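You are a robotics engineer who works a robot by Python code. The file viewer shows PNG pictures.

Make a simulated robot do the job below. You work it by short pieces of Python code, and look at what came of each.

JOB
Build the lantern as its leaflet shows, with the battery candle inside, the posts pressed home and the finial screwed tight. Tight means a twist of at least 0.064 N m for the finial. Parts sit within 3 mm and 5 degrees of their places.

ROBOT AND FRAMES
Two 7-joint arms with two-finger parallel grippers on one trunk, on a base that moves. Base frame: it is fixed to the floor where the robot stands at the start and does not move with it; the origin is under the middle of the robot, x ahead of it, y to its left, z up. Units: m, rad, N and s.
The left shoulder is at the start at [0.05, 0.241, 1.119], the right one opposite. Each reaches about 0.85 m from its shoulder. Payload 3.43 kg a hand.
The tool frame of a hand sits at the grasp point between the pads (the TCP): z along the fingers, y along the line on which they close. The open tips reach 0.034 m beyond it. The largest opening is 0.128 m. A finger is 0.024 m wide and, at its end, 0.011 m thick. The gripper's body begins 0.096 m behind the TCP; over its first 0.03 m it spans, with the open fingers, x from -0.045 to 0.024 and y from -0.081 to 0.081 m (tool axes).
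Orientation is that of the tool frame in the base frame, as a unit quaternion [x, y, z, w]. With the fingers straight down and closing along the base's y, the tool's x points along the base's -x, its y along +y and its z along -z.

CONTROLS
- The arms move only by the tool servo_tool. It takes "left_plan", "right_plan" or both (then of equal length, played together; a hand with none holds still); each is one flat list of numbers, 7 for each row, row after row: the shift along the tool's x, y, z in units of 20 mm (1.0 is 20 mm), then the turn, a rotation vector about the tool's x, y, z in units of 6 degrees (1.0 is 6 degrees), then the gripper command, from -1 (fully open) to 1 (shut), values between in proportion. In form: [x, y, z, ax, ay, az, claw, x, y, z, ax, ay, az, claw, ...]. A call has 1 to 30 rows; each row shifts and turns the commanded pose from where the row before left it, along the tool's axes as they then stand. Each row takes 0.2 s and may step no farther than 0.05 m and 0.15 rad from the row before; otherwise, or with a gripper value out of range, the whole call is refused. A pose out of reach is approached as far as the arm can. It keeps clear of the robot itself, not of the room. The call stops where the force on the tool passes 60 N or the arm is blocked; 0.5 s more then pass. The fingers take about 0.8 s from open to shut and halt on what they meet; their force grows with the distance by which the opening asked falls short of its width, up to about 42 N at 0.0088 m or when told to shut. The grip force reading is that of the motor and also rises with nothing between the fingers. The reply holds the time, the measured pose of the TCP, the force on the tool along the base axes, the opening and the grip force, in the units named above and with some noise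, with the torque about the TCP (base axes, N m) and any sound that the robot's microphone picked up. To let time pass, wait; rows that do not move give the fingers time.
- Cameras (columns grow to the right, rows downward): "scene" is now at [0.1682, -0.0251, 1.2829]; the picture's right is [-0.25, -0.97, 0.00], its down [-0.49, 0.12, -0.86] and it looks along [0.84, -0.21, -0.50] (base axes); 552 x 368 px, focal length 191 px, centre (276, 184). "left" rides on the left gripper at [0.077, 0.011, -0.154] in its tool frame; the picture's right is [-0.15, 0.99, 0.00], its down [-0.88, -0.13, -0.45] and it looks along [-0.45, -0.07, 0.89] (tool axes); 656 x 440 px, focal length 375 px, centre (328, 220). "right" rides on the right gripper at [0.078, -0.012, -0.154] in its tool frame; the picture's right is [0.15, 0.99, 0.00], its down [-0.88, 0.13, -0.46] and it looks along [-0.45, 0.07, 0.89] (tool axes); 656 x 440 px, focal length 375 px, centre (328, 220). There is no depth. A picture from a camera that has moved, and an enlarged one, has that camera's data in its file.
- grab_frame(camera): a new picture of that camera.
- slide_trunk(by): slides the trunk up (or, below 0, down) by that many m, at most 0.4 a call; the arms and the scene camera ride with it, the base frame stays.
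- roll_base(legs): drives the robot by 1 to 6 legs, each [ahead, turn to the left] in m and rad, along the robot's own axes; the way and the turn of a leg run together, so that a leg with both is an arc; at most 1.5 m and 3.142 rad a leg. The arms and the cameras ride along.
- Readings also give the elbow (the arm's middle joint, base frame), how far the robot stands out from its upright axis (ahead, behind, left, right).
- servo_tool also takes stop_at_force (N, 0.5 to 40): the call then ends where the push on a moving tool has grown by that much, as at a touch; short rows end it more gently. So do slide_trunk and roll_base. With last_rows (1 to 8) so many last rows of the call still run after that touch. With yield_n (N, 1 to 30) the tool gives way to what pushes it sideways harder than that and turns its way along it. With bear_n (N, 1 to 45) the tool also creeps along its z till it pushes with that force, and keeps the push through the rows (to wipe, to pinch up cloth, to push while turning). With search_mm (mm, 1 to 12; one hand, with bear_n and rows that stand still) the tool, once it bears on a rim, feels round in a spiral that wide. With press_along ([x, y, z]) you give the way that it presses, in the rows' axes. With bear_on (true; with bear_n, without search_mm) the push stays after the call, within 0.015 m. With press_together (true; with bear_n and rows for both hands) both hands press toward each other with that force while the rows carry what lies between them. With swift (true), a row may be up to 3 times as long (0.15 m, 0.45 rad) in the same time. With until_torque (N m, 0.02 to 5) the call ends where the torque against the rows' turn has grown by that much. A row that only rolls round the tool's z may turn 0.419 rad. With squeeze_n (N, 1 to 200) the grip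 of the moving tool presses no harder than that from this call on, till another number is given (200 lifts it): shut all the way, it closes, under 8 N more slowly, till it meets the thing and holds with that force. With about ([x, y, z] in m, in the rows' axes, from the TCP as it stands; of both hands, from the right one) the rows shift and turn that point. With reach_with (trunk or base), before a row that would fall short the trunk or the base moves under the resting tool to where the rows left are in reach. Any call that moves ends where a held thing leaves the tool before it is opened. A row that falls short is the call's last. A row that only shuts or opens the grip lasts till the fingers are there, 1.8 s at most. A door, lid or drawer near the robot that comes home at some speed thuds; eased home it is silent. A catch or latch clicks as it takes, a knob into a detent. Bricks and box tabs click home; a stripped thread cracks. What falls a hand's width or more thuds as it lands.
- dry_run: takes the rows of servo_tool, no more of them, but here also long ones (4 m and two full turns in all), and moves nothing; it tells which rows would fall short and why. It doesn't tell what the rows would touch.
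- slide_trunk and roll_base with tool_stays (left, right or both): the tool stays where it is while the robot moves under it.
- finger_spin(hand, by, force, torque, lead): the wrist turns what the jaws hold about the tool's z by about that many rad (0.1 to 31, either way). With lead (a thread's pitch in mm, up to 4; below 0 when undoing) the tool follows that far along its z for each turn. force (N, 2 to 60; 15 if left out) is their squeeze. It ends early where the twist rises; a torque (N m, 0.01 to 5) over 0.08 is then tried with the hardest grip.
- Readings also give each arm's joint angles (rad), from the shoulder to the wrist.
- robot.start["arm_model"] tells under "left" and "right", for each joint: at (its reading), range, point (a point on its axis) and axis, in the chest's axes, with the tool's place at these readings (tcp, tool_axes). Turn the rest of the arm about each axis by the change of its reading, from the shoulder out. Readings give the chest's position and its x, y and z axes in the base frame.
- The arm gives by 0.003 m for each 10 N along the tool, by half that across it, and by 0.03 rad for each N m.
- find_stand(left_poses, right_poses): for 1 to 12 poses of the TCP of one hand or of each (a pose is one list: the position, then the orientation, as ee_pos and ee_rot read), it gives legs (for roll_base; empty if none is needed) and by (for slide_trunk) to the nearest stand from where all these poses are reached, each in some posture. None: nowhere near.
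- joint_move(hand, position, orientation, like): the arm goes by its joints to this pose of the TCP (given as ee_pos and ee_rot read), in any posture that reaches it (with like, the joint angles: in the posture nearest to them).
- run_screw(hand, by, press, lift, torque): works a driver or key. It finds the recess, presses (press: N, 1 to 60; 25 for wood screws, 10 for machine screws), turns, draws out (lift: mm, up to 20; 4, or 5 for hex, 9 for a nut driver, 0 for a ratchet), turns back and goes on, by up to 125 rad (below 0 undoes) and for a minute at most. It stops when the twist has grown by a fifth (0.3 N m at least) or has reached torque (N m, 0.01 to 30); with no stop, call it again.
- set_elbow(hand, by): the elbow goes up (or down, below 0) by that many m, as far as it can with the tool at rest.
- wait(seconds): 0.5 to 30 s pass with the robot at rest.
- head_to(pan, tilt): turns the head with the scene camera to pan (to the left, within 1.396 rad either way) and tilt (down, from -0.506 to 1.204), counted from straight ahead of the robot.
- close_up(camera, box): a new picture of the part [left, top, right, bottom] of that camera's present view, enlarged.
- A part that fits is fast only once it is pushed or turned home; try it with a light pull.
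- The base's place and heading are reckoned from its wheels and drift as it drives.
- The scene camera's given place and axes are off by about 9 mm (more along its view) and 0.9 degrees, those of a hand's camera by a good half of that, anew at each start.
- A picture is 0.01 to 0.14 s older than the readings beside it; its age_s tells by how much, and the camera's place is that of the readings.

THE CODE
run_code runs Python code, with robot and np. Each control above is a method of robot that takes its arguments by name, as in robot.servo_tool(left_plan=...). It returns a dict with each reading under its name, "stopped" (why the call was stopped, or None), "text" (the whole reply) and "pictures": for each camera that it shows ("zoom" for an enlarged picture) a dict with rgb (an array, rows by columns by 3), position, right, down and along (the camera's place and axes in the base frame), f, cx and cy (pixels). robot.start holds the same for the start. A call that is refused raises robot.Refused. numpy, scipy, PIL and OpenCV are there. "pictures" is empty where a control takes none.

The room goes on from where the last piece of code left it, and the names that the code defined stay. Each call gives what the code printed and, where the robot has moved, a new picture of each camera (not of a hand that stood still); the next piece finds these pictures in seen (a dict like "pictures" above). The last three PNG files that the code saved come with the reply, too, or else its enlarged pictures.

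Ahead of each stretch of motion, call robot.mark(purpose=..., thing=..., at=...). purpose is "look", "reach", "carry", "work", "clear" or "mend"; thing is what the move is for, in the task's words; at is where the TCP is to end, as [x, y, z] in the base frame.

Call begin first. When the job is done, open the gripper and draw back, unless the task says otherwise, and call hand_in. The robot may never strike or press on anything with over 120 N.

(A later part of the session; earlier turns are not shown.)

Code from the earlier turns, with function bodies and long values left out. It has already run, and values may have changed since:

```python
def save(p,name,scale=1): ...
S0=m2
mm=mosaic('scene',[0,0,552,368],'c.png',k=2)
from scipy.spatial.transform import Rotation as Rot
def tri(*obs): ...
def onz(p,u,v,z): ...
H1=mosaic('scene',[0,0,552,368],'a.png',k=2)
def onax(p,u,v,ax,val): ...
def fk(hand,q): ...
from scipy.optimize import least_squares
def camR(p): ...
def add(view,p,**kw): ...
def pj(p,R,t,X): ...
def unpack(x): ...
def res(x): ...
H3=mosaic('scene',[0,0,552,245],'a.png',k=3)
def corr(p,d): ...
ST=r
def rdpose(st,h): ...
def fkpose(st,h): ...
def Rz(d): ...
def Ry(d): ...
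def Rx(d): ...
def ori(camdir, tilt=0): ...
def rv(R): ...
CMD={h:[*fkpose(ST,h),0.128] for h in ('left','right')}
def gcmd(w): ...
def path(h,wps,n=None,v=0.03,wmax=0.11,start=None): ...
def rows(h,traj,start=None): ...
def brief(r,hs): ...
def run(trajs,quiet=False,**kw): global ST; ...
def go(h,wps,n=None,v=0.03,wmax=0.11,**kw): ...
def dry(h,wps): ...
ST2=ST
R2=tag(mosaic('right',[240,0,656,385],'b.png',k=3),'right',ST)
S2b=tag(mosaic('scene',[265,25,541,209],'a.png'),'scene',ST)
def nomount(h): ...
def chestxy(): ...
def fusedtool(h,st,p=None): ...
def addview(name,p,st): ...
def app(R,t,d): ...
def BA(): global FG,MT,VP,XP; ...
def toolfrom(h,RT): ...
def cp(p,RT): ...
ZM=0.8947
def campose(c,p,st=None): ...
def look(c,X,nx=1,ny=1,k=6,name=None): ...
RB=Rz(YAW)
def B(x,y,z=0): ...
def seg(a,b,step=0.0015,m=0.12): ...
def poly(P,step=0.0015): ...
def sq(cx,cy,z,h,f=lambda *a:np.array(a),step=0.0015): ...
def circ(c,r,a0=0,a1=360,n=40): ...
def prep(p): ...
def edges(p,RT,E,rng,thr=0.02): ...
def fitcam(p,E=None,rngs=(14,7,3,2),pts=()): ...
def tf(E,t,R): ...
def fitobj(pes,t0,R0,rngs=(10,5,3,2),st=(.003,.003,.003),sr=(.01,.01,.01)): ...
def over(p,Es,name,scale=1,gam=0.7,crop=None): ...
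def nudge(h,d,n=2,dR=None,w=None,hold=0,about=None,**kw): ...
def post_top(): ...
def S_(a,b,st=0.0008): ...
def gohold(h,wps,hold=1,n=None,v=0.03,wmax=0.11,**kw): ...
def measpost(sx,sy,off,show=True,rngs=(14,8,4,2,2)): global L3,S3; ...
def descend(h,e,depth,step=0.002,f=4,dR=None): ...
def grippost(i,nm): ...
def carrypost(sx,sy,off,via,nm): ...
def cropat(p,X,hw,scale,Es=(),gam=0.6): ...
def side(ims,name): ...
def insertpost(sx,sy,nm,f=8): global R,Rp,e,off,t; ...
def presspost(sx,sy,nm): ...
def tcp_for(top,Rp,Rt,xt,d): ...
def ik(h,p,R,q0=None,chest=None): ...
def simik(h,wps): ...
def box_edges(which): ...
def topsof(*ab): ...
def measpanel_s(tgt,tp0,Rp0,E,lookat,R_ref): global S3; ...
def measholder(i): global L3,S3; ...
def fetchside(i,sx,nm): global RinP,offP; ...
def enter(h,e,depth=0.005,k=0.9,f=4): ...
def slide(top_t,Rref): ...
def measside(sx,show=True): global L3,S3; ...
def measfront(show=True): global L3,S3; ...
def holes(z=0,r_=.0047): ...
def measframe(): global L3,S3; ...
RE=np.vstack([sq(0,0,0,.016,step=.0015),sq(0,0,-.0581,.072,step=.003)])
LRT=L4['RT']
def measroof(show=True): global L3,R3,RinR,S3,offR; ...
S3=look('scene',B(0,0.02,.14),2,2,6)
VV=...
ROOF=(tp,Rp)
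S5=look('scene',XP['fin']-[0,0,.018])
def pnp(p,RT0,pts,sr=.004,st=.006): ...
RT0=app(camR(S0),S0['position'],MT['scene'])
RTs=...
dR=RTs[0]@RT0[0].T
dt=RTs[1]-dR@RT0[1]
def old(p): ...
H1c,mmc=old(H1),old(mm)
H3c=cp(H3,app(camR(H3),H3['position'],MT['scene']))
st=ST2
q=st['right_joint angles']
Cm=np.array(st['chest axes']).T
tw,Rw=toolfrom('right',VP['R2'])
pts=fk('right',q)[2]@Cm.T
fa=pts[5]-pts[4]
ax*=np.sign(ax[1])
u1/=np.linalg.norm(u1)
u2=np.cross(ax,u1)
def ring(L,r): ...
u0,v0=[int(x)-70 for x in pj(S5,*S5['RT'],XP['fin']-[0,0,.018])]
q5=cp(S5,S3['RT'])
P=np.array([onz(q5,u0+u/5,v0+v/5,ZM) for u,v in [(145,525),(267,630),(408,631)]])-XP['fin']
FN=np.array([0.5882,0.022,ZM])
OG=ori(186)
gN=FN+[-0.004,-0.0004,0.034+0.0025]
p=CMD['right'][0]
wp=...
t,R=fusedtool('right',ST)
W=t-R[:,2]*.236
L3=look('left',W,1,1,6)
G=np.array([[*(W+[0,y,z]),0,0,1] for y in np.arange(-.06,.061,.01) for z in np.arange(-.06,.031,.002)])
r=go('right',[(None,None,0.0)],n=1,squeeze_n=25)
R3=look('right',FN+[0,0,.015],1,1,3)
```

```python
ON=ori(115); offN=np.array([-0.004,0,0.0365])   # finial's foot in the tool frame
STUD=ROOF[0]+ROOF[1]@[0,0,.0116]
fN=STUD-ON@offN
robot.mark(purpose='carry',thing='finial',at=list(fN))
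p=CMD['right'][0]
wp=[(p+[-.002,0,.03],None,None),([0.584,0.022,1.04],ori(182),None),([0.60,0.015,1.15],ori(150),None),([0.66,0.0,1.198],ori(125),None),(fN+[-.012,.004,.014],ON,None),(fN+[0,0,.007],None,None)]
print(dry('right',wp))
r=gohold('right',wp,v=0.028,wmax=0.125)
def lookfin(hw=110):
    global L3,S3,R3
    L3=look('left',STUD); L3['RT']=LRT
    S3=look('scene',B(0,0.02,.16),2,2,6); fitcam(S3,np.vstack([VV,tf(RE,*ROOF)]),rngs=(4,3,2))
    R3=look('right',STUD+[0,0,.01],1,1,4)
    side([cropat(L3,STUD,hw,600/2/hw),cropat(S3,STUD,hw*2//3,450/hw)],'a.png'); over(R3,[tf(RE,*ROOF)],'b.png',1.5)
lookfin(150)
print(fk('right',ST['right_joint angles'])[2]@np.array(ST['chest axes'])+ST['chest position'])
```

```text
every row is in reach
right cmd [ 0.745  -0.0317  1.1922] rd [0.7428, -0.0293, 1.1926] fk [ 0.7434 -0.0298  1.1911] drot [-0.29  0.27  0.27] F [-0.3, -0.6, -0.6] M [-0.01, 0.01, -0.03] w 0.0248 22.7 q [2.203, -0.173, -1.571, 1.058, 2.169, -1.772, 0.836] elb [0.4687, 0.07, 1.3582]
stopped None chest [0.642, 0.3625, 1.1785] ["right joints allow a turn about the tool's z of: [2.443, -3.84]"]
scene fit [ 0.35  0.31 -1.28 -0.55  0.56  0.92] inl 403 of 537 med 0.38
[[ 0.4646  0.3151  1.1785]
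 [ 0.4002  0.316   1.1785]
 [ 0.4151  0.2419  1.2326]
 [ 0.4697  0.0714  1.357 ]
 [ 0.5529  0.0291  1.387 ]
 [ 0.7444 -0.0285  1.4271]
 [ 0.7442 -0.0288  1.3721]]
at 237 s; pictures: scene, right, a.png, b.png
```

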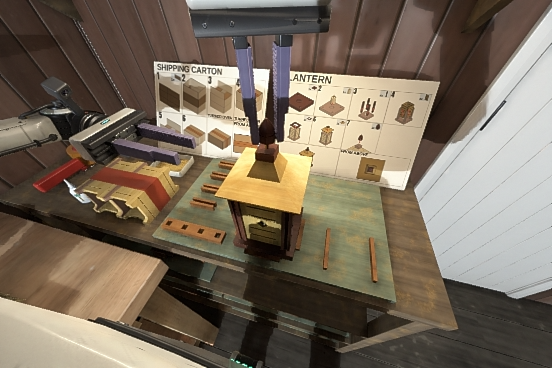

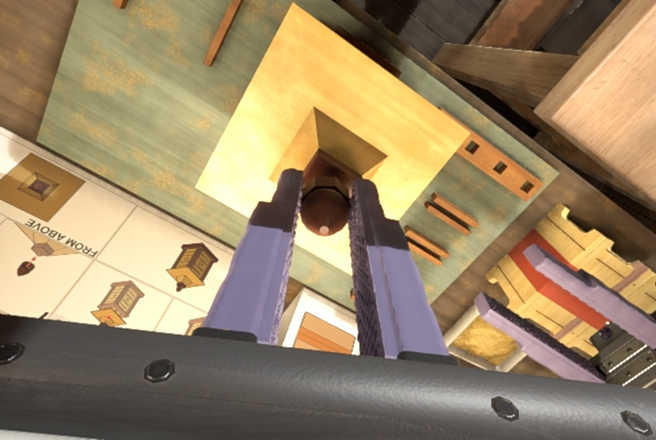

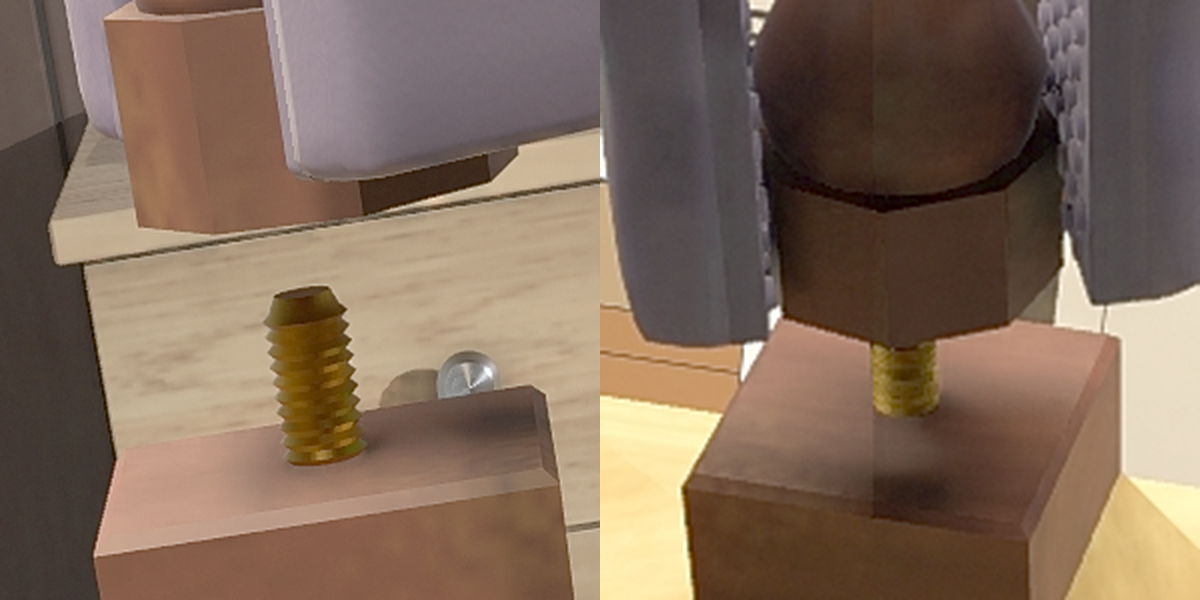

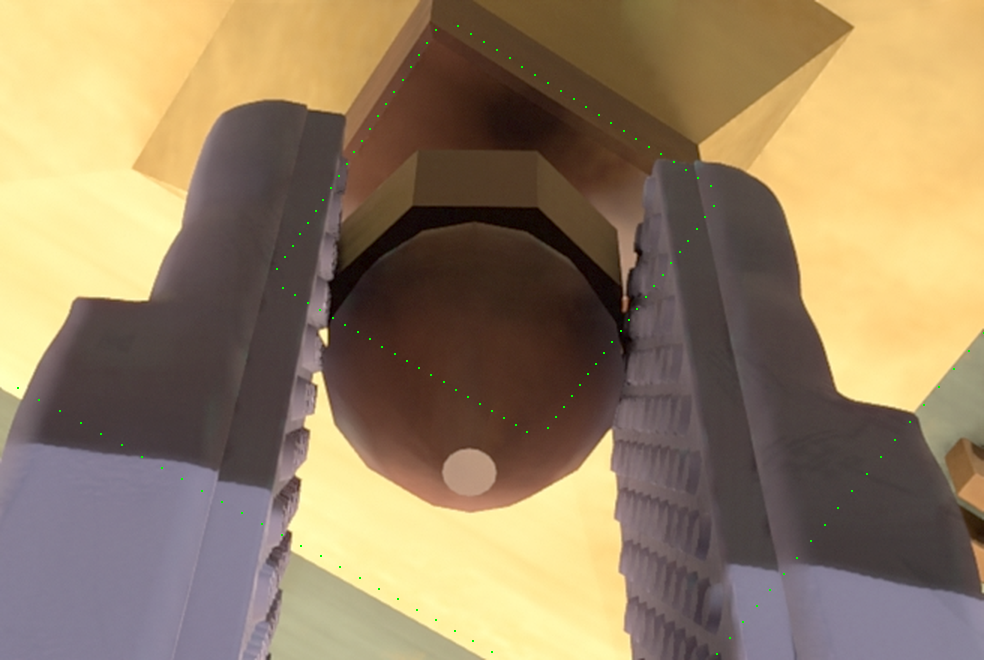

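```python
def uncrop(p,X,hw,scale,u,v):
    a,b=pj(p,*p['RT'],X); return int(a)-hw+u/scale,int(b)-hw+v/scale
def fitfin(Lp,Sp,yaw0=3):
    ob=[(L3,k,top,uncrop(L3,STUD,150,2,u,v)) for k,top,u,v in Lp]+[(S3,k,top,uncrop(S3,STUD,100,3,u-600,v)) for k,top,u,v in Sp]
    def f(x):
        Rr=Rot.from_rotvec([x[3],x[4],0]).as_matrix()
        return np.concatenate([pj(p,*p['RT'],x[:3]+Rr@[x[6]*np.cos(x[5]+k*np.pi/4),x[6]*np.sin(x[5]+k*np.pi/4),top*x[7]])-uv for p,k,top,uv in ob])
    s=least_squares(f,[*STUD,0,0,np.radians(yaw0),.0135,.014],x_scale=.001); print('res',np.abs(s.fun).max().round(2),'foot',s.x[:3],'tilt,yaw',np.degrees(s.x[3:6]),'r,h',s.x[6:]); return s.x
x=fitfin([(-2,0,139,226),(-1,0,215,234),(0,0,362,214),(1,0,490,181),(2,0,519,155),(-2,1,104,19),(-1,1,181,23)],[(1,0,787,319),(2,0,887,349),(3,0,1008,327),(4,0,1063,264),(2,1,885,212),(3,1,1006,191),(4,1,1060,133)])
sb=tri((cp(L3,L3['RT']),*uncrop(L3,STUD,150,2,324,455)),(cp(S3,S3['RT']),*uncrop(S3,STUD,100,3,307,400))); print(sb)
st_=onax(cp(L3,L3['RT']),*uncrop(L3,STUD,150,2,301,293),0,sb[0][0]); print(st_,STUD,(x[:3]-st_)*1000)
t,R=fusedtool('right',ST); print(t,R.T@(x[:3]-t))
```

```text
res 1.19 foot [ 0.7447 -0.0324  1.1551] tilt,yaw [-0.0022 -0.1274 10.8208] r,h [0.0135 0.013 ]
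(array([ 0.7465, -0.0353,  1.1382]), array([0.0001, 0.0001]))
[ 0.7465 -0.0353  1.1491] [ 0.7467 -0.0353  1.1487] [-1.7889  2.9082  5.9535]
[ 0.7426 -0.0297  1.1918] [-0.0032  0.001   0.0368]
at 237 s; pictures: none, as the robot has not moved
```

```python
STUD=st_.copy()
def octv(k,top=0): return np.array([.0135*np.cos(k*np.pi/4),.0135*np.sin(k*np.pi/4),top*.013])
OL_=np.vstack([seg(octv(k),octv(k+1),.0005) for k in (-2,-1,0,1)]+[seg(octv(-2),octv(-2,1),.0005),seg(octv(-1),octv(-1,1),.0005)])
OS_=np.vstack([seg(octv(k),octv(k+1),.0005) for k in (1,2,3)]+[seg(octv(k,1),octv(k+1,1),.0005) for k in (1,2,3)]+[seg(octv(k),octv(k,1),.0005) for k in (2,3)])
fp,fR=x[:3],Rz(10.8)
def measfin():
    global fp,fR,t,R
    t2,R=fusedtool('right',ST); lookfin(150)
    fp,fR=fitobj([(L3,OL_),(S3,OS_)],fp+t2-t,fR,rngs=(10,6,3,2),st=(.001,.001,.001),sr=(.004,.004,.004)); t=t2
    e=fp-STUD; print('fin err',e*1000,rv(fR))
    side([cropat(L3,STUD,150,2,[tf(OL_,fp,fR)]),cropat(S3,STUD,100,3,[tf(OS_,fp,fR)])],'a.png'); return e
r=nudge('right',[.0014,-.0023,-.0042],n=2,hold=1,stop_at_force=3)
e=measfin()
```

```text
right cmd [ 0.7464 -0.034   1.188 ] rd [0.7447, -0.034, 1.1868] fk [ 0.7463 -0.033   1.1862] drot [-0.26  0.17  0.21] F [-1.8, -0.9, -0.4] M [0.0, 0.01, -0.02] w 0.0248 22.4 q [2.192, -0.182, -1.576, 1.047, 2.161, -1.765, 0.831] elb [0.4688, 0.0698, 1.3568]
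stopped None chest [0.6421, 0.3626, 1.1785] ["right joints allow a turn about the tool's z of: [2.269, -3.84]"]
scene fit [ 0.28  0.11 -1.21 -0.49  0.55  1.01] inl 394 of 537 med 0.47
obj [0.19 0.9  0.62] [-0.03 -0.1   0.05] inl 286 of 304
fin err [ 0.7937 -0.1882  1.2377] [-0.042 -0.092 10.855]
at 238 s; pictures: scene, right, b.png, a.png
```

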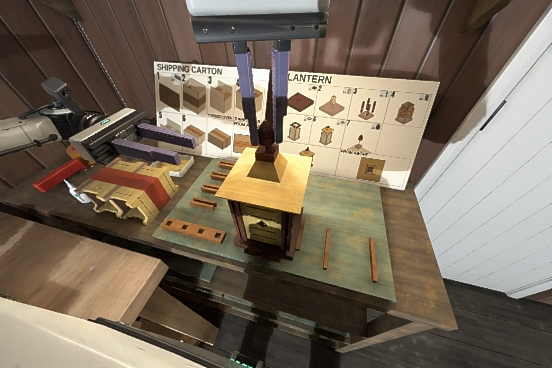

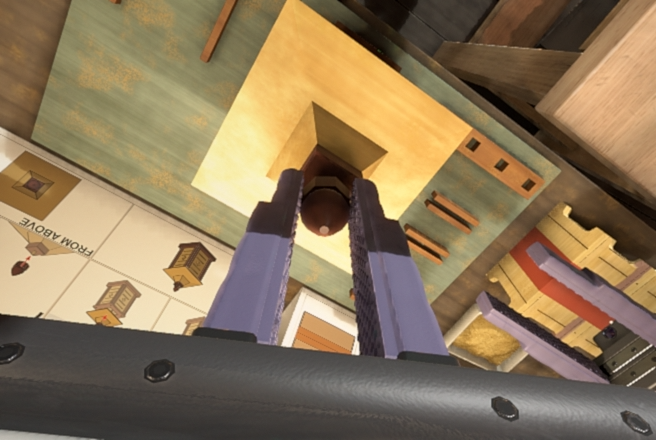

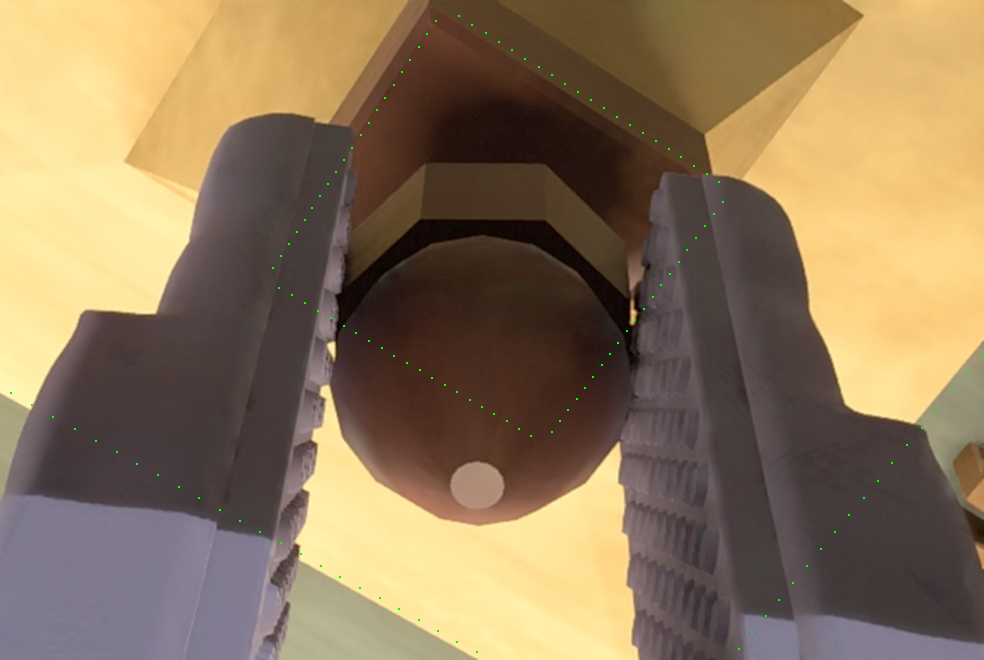

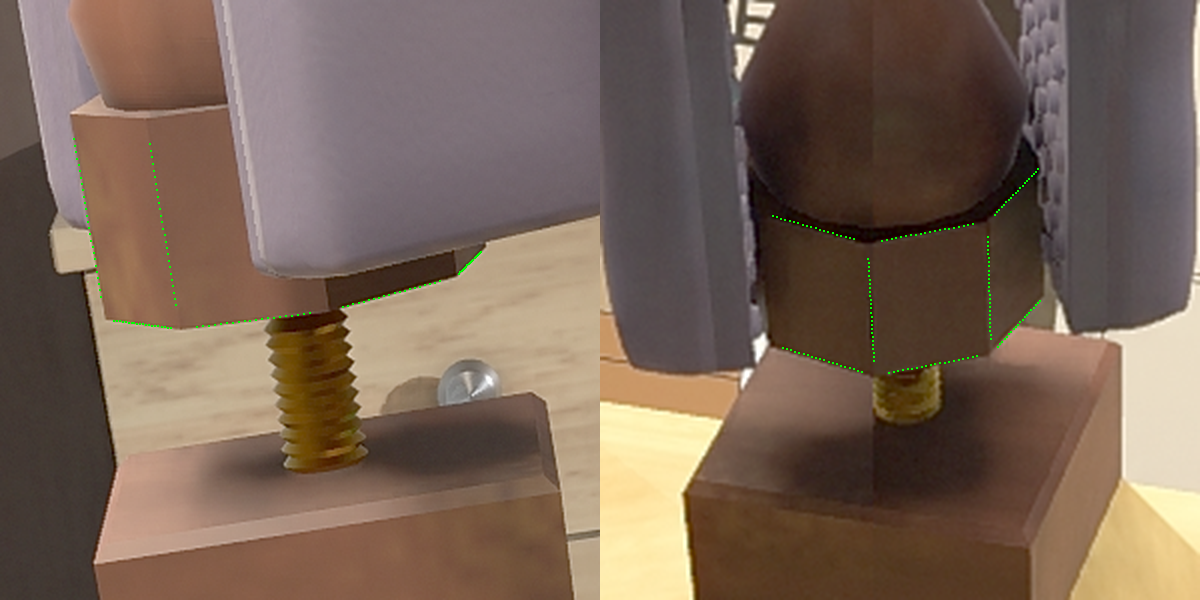

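```python
r=enter('right',e,depth=0.010,k=0.6,f=4)
e=measfin()
```

```text
right cmd [ 0.746  -0.0339  1.1767] rd [0.7443, -0.0336, 1.1779] fk [ 0.7463 -0.0338  1.1776] drot [-0.38  0.21 -0.14] F [0.6, 0.8, 0.4] M [-0.06, 0.07, 0.03] w 0.0243 24.5 q [2.178, -0.175, -1.581, 1.073, 2.15, -1.747, 0.848] elb [0.4698, 0.0657, 1.3513]
stopped None chest [0.6421, 0.3626, 1.1785] ["right joints allow a turn about the tool's z of: [2.269, -3.84]"]
scene fit [ 2.25 -0.39 -2.46 -0.35  1.75  1.03] inl 303 of 537 med 0.52
obj [-0.89 -0.36 -0.44] [  0.11  -0.44 -11.73] inl 197 of 304
fin err [-0.3265 -0.7372 -7.9746] [ 0.0153 -0.5365 -0.8745]
at 240 s; pictures: scene, right, b.png, a.png
```

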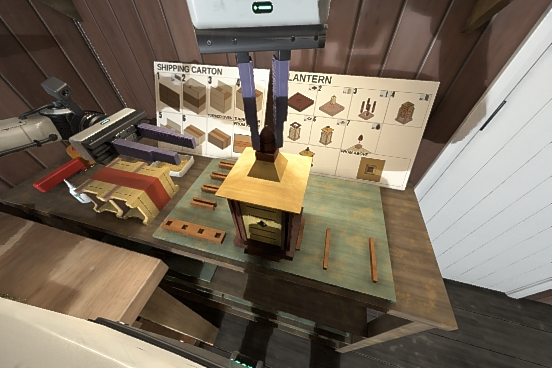

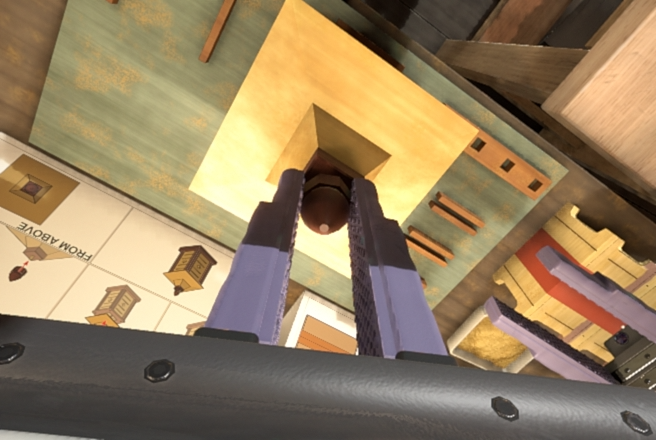

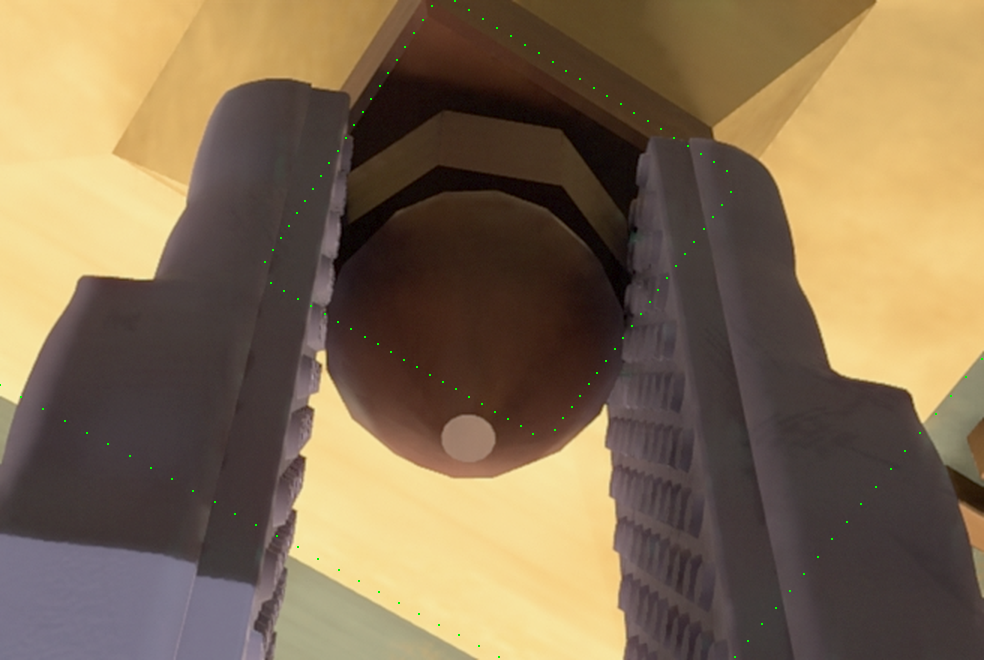

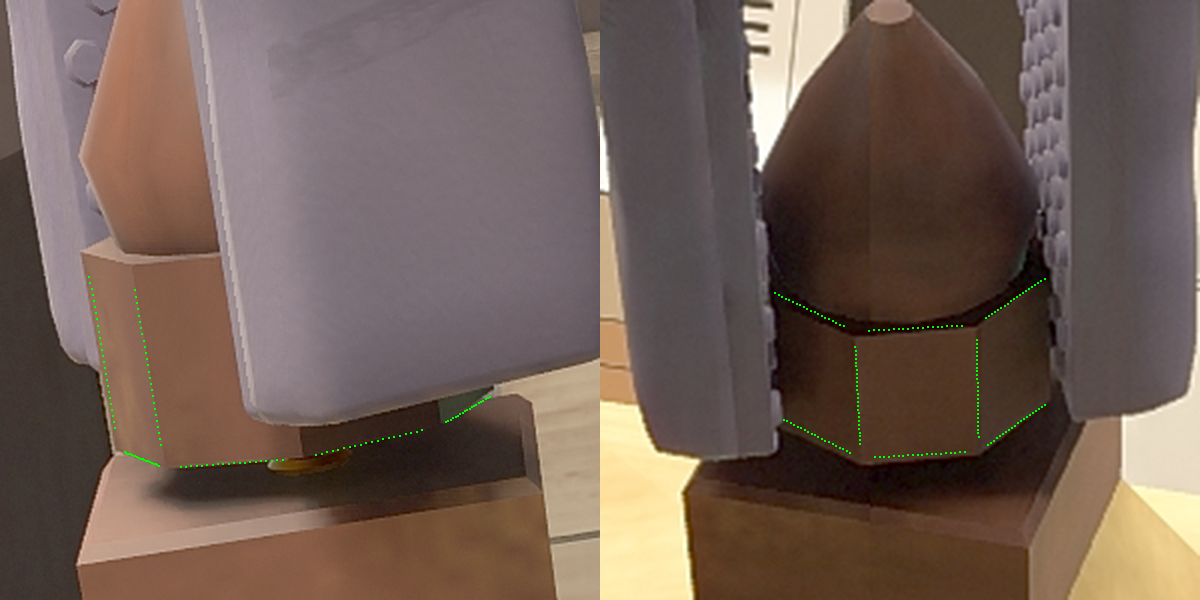

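```python
def intool(p,u,v,z):
    q=cp(p,app(*nomount('right'),MT['right'])); return onz(q,u,v,z)
o=intool(R3,468/1.5,438/1.5,0.0008); print(o,intool(R3,468/1.5,438/1.5,-0.0008),R.T@(STUD-t))
robot.mark(purpose='work',thing='finial',at=[0.7465,-0.0353,1.175])
p,R_,w=CMD['right']; d=R_@np.array([-0.0028,0.0003,0])
r=run({'right':[(p,R_,.033),(p+d+[0,0,.0005],R_,.033),(p+d+[0,0,.0005],R_,.033)]})
e=measfin(); print(R.T@(fp-t))
```

```text
[-0.0023 -0.0004  0.0008] [-0.0014 -0.0005 -0.0008] [-0.0019  0.0012  0.0286]
right cmd [ 0.7474 -0.0363  1.1772] rd [0.7447, -0.0367, 1.1795] fk [ 0.7466 -0.0355  1.1779] drot [-0.25 -0.24 -0.15] F [0.4, 0.4, -0.1] M [0.01, -0.02, 0.04] w 0.0332 0.0 q [2.175, -0.173, -1.58, 1.068, 2.15, -1.744, 0.843] elb [0.4699, 0.0662, 1.3495]
stopped None chest [0.642, 0.3626, 1.1785] ["right joints allow a turn about the tool's z of: [2.269, -3.84]"]
scene fit [ 1.78 -0.15 -3.64 -0.59  1.56  0.74] inl 340 of 537 med 0.48
obj [ 0.82 -0.88 -0.81] [-2.58 -0.1  -0.53] inl 171 of 304
fin err [ 0.8816 -4.0314 -7.8094] [-2.5632 -0.659  -1.3892]
[-0.0035  0.0007  0.0374]
at 241 s; pictures: scene, right, b.png, a.png
```

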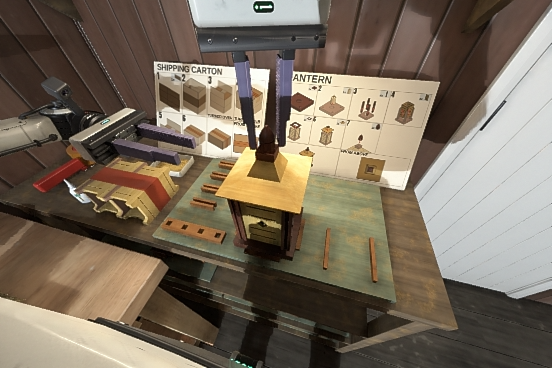

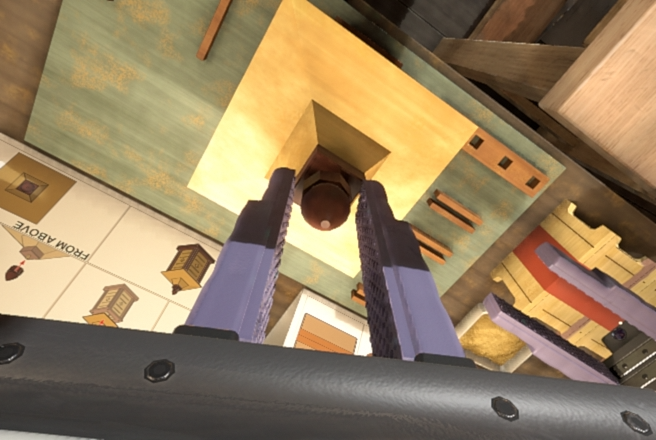

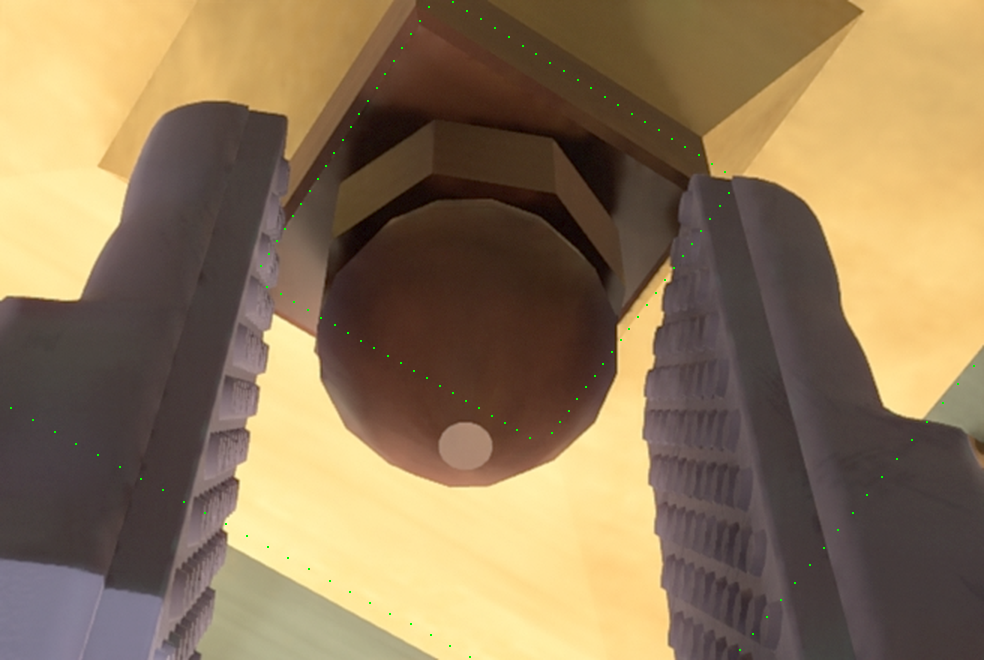

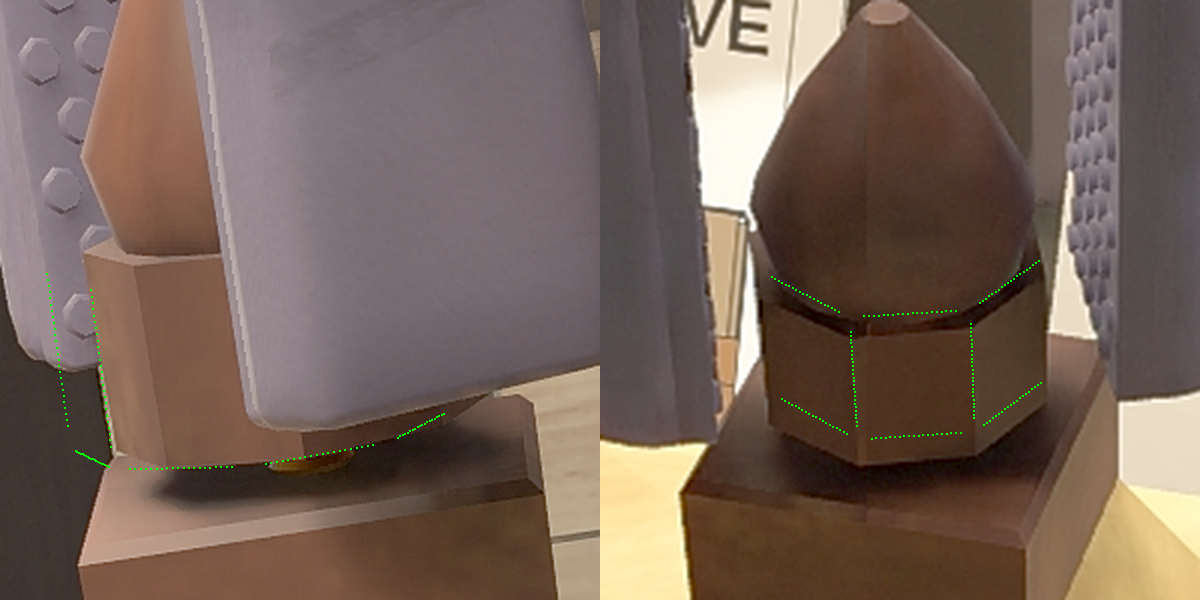

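```python
print(intool(R3,466/1.5,446/1.5,0.0008),R.T@(STUD-t))
r=robot.finger_spin(hand='right',by=6.0,force=15,torque=0.10,lead=1.0); ST=r; print(r['text'])
lookfin(150)
```

```text
[-0.0003 -0.0001  0.0008] [0.0005 0.0016 0.0296]
clock: 259.7
left_ee_pos: [0.9385, -0.0299, 1.1105]
left_ee_rot: [-0.005, 0.737, -0.003, -0.676]
left_wrist_force: [-0.3, -0.5, 0.0]
left_mean force: [0.07, -0.07, 0.14]
left_moment: [0.02, -0.04, -0.01]
left_gripper_width: 0.042
left_grasp_force: 0.0
left_joint angles: [1.895, 1.517, -2.066, 1.628, -0.054, 1.426, -1.731]
left_elbow: [1.1907, 0.2708, 1.1823]
right_ee_pos: [0.7465, -0.0368, 1.1768]
right_ee_rot: [0.416, 0.909, 0.001, 0.0]
right_wrist_force: [0.1, 0.4, -0.1]
right_mean force: [0.28, -0.06, -0.15]
right_moment: [-0.02, 0.0, 0.01]
right_gripper_width: 0.0386
right_grasp_force: 0.2
right_joint angles: [1.888, -0.237, -1.138, 1.056, 1.684, -2.023, 0.661]
right_elbow: [0.4877, 0.0353, 1.2811]
trunk travel left (down, up): [-0.351, 0.05]
robot x, y, heading: [0.642, 0.3622, -1.581]
stands out: [0.459, 0.28, 0.601, 0.302]
chest position: [0.642, 0.3626, 1.1785]
chest axes: [[-0.0145, -0.9999, 0.0], [0.9999, -0.0145, 0.0], [0.0, 0.0, 1.0]]
head pan, tilt: [0.3, 0.801]
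fingers rolled: 6.004
strokes: 4
scene fit [ 2.42 -0.58 -4.74 -0.4   1.71  0.89] inl 340 of 537 med 0.53
at 260 s; pictures: scene, right, a.png, b.png
```

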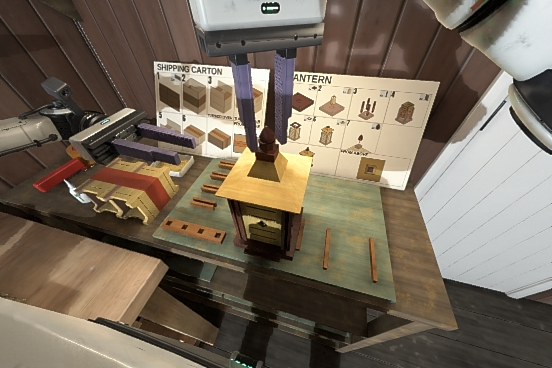

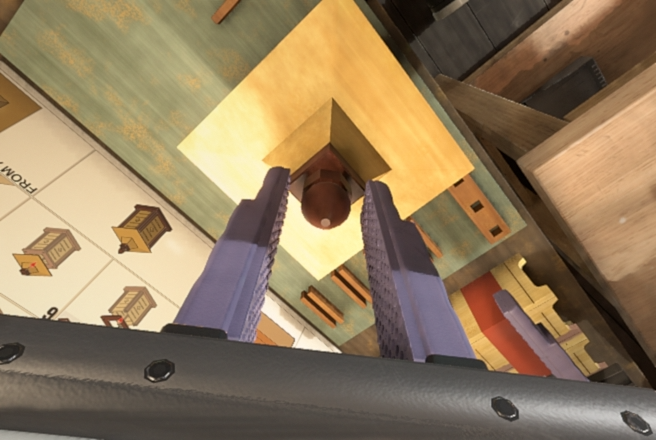

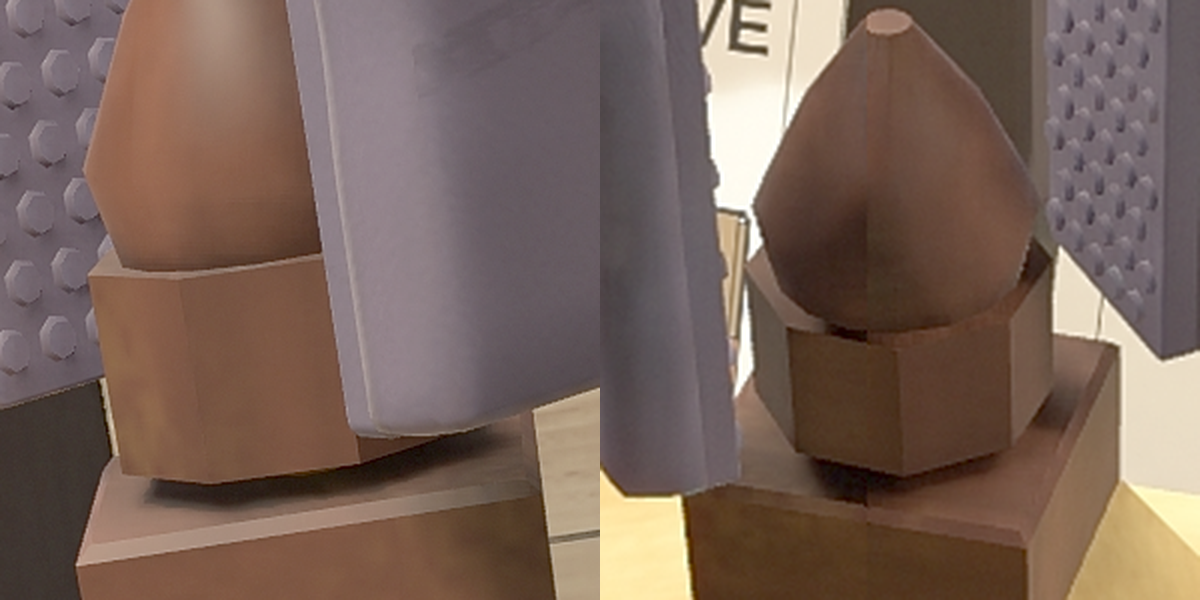

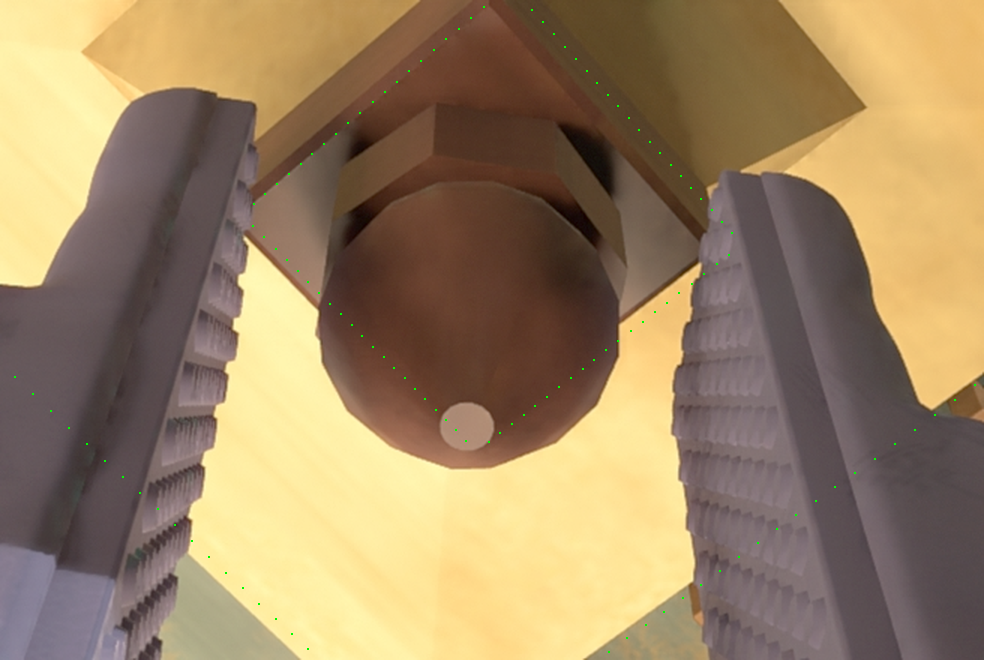

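```python
r=robot.finger_spin(hand='right',by=18.0,force=15,torque=0.10,lead=1.0); ST=r; print(r['stopped']); print(r['text'][r['text'].find('right_ee_pos'):])
lookfin(150)
```

```text
the twist at the wrist rose to the torque asked for
right_ee_pos: [0.7458, -0.0368, 1.1746]
right_ee_rot: [0.124, 0.992, -0.002, 0.003]
right_wrist_force: [-0.1, -0.1, -1.3]
right_mean force: [0.13, 0.14, -0.06]
right_moment: [-0.03, -0.03, 0.02]
right_gripper_width: 0.0386
right_grasp_force: 0.1
right_joint angles: [1.869, -0.237, -1.121, 1.075, 1.662, -2.03, 0.061]
right_elbow: [0.4862, 0.0342, 1.2754]
trunk travel left (down, up): [-0.351, 0.05]
robot x, y, heading: [0.642, 0.3622, -1.581]
stands out: [0.466, 0.28, 0.601, 0.302]
chest position: [0.642, 0.3626, 1.1785]
chest axes: [[-0.0145, -0.9999, 0.0], [0.9999, -0.0145, 0.0], [0.0, 0.0, 1.0]]
head pan, tilt: [0.3, 0.801]
fingers rolled: 12.95
strokes: 7
stopped: the twist at the wrist rose to the torque asked for
scene fit [-0.56  0.42 -0.43 -0.58  0.36  2.  ] inl 286 of 537 med 0.6
at 300 s; pictures: scene, right, a.png, b.png
```

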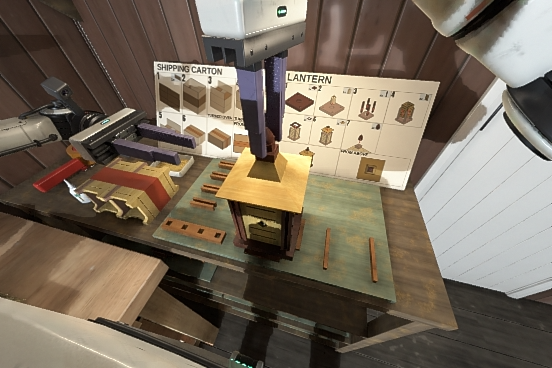

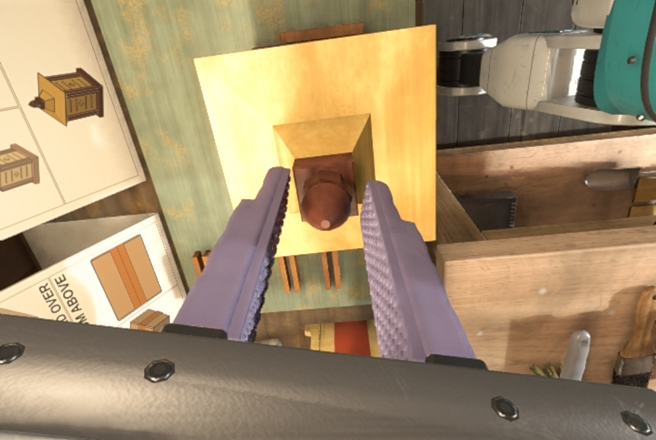

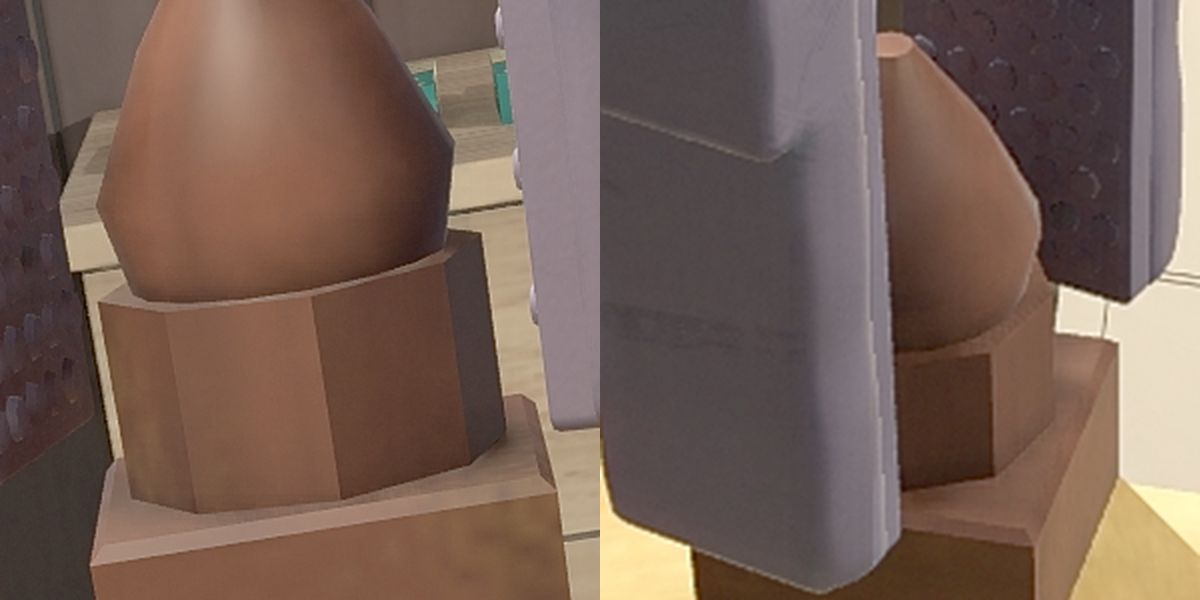

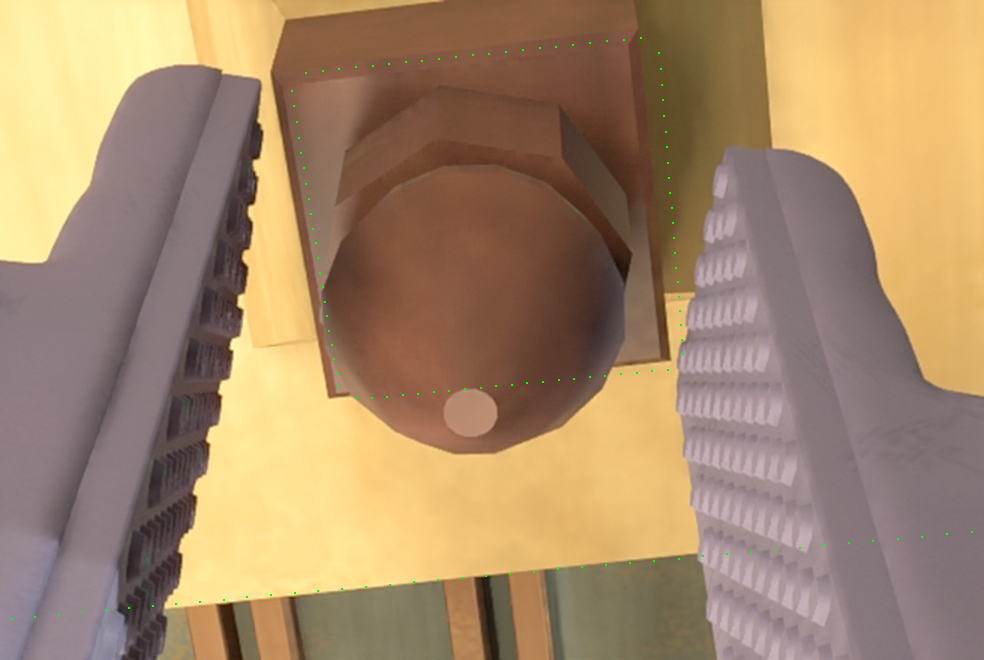

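```python
t,R=fusedtool('right',ST); CMD['right']=[t,R,0.0386]
end=np.array([0.55,0.05,1.17])
robot.mark(purpose='clear',thing='finial',at=list(end))
wp=[(t+R[:,0]*.02+[0,0,.008],None,.05),(t+R[:,0]*.055+[0,0,.012],None,.06),(end,ori(120,10),.08)]
print(dry('right',wp))
r=go('right',wp,v=0.025)
S3=look('scene',B(0,0.02,.15),2,2,6); fitcam(S3,VV,rngs=(5,3,2))
L3=look('left',B(0.03,0,.13),2,2,2.6); L3['RT']=LRT
tp,Rp=fitobj([(S3,RE),(L3,RE)],*ROOF,rngs=(8,5,3,2),st=(.0015,.0015,.0015),sr=(.006,.006,.02)); print((tp+Rp@[0,0,-.0611]-B(0,0,.159))*1000,rv(Rp@RB.T))
save(S3,'a.png'); save(L3,'b.png')
R3=look('right',B(-.03,0,.1),1,1,2); save(R3,'c.png',1.5)
```

```text
every row is in reach
right cmd [0.55 0.05 1.17] rd [0.5508, 0.05, 1.1699] fk [0.5514 0.0508 1.1696] drot [-0.17 -0.02 -0.12] F [0.2, 0.8, -0.7] M [0.04, 0.0, -0.02] w 0.0805 0.1 q [2.18, 0.6, -1.389, 2.072, 2.122, -1.665, 1.03] elb [0.2388, 0.0987, 1.3349]
stopped None chest [0.642, 0.3626, 1.1789] ["right joints allow a turn about the tool's z of: [2.443, -4.189]"]
scene fit [-0.29 -0.24 -0.46 -0.3   0.79  2.77] inl 193 of 265 med 0.49
obj [-0.54 -0.34 -0.15] [ 0.07 -0.02  0.99] inl 352 of 544
[-0.3026  0.1872  0.1181] [0.1036 0.0767 1.0085]
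at 303 s; pictures: scene, right, a.png, b.png, c.png
```

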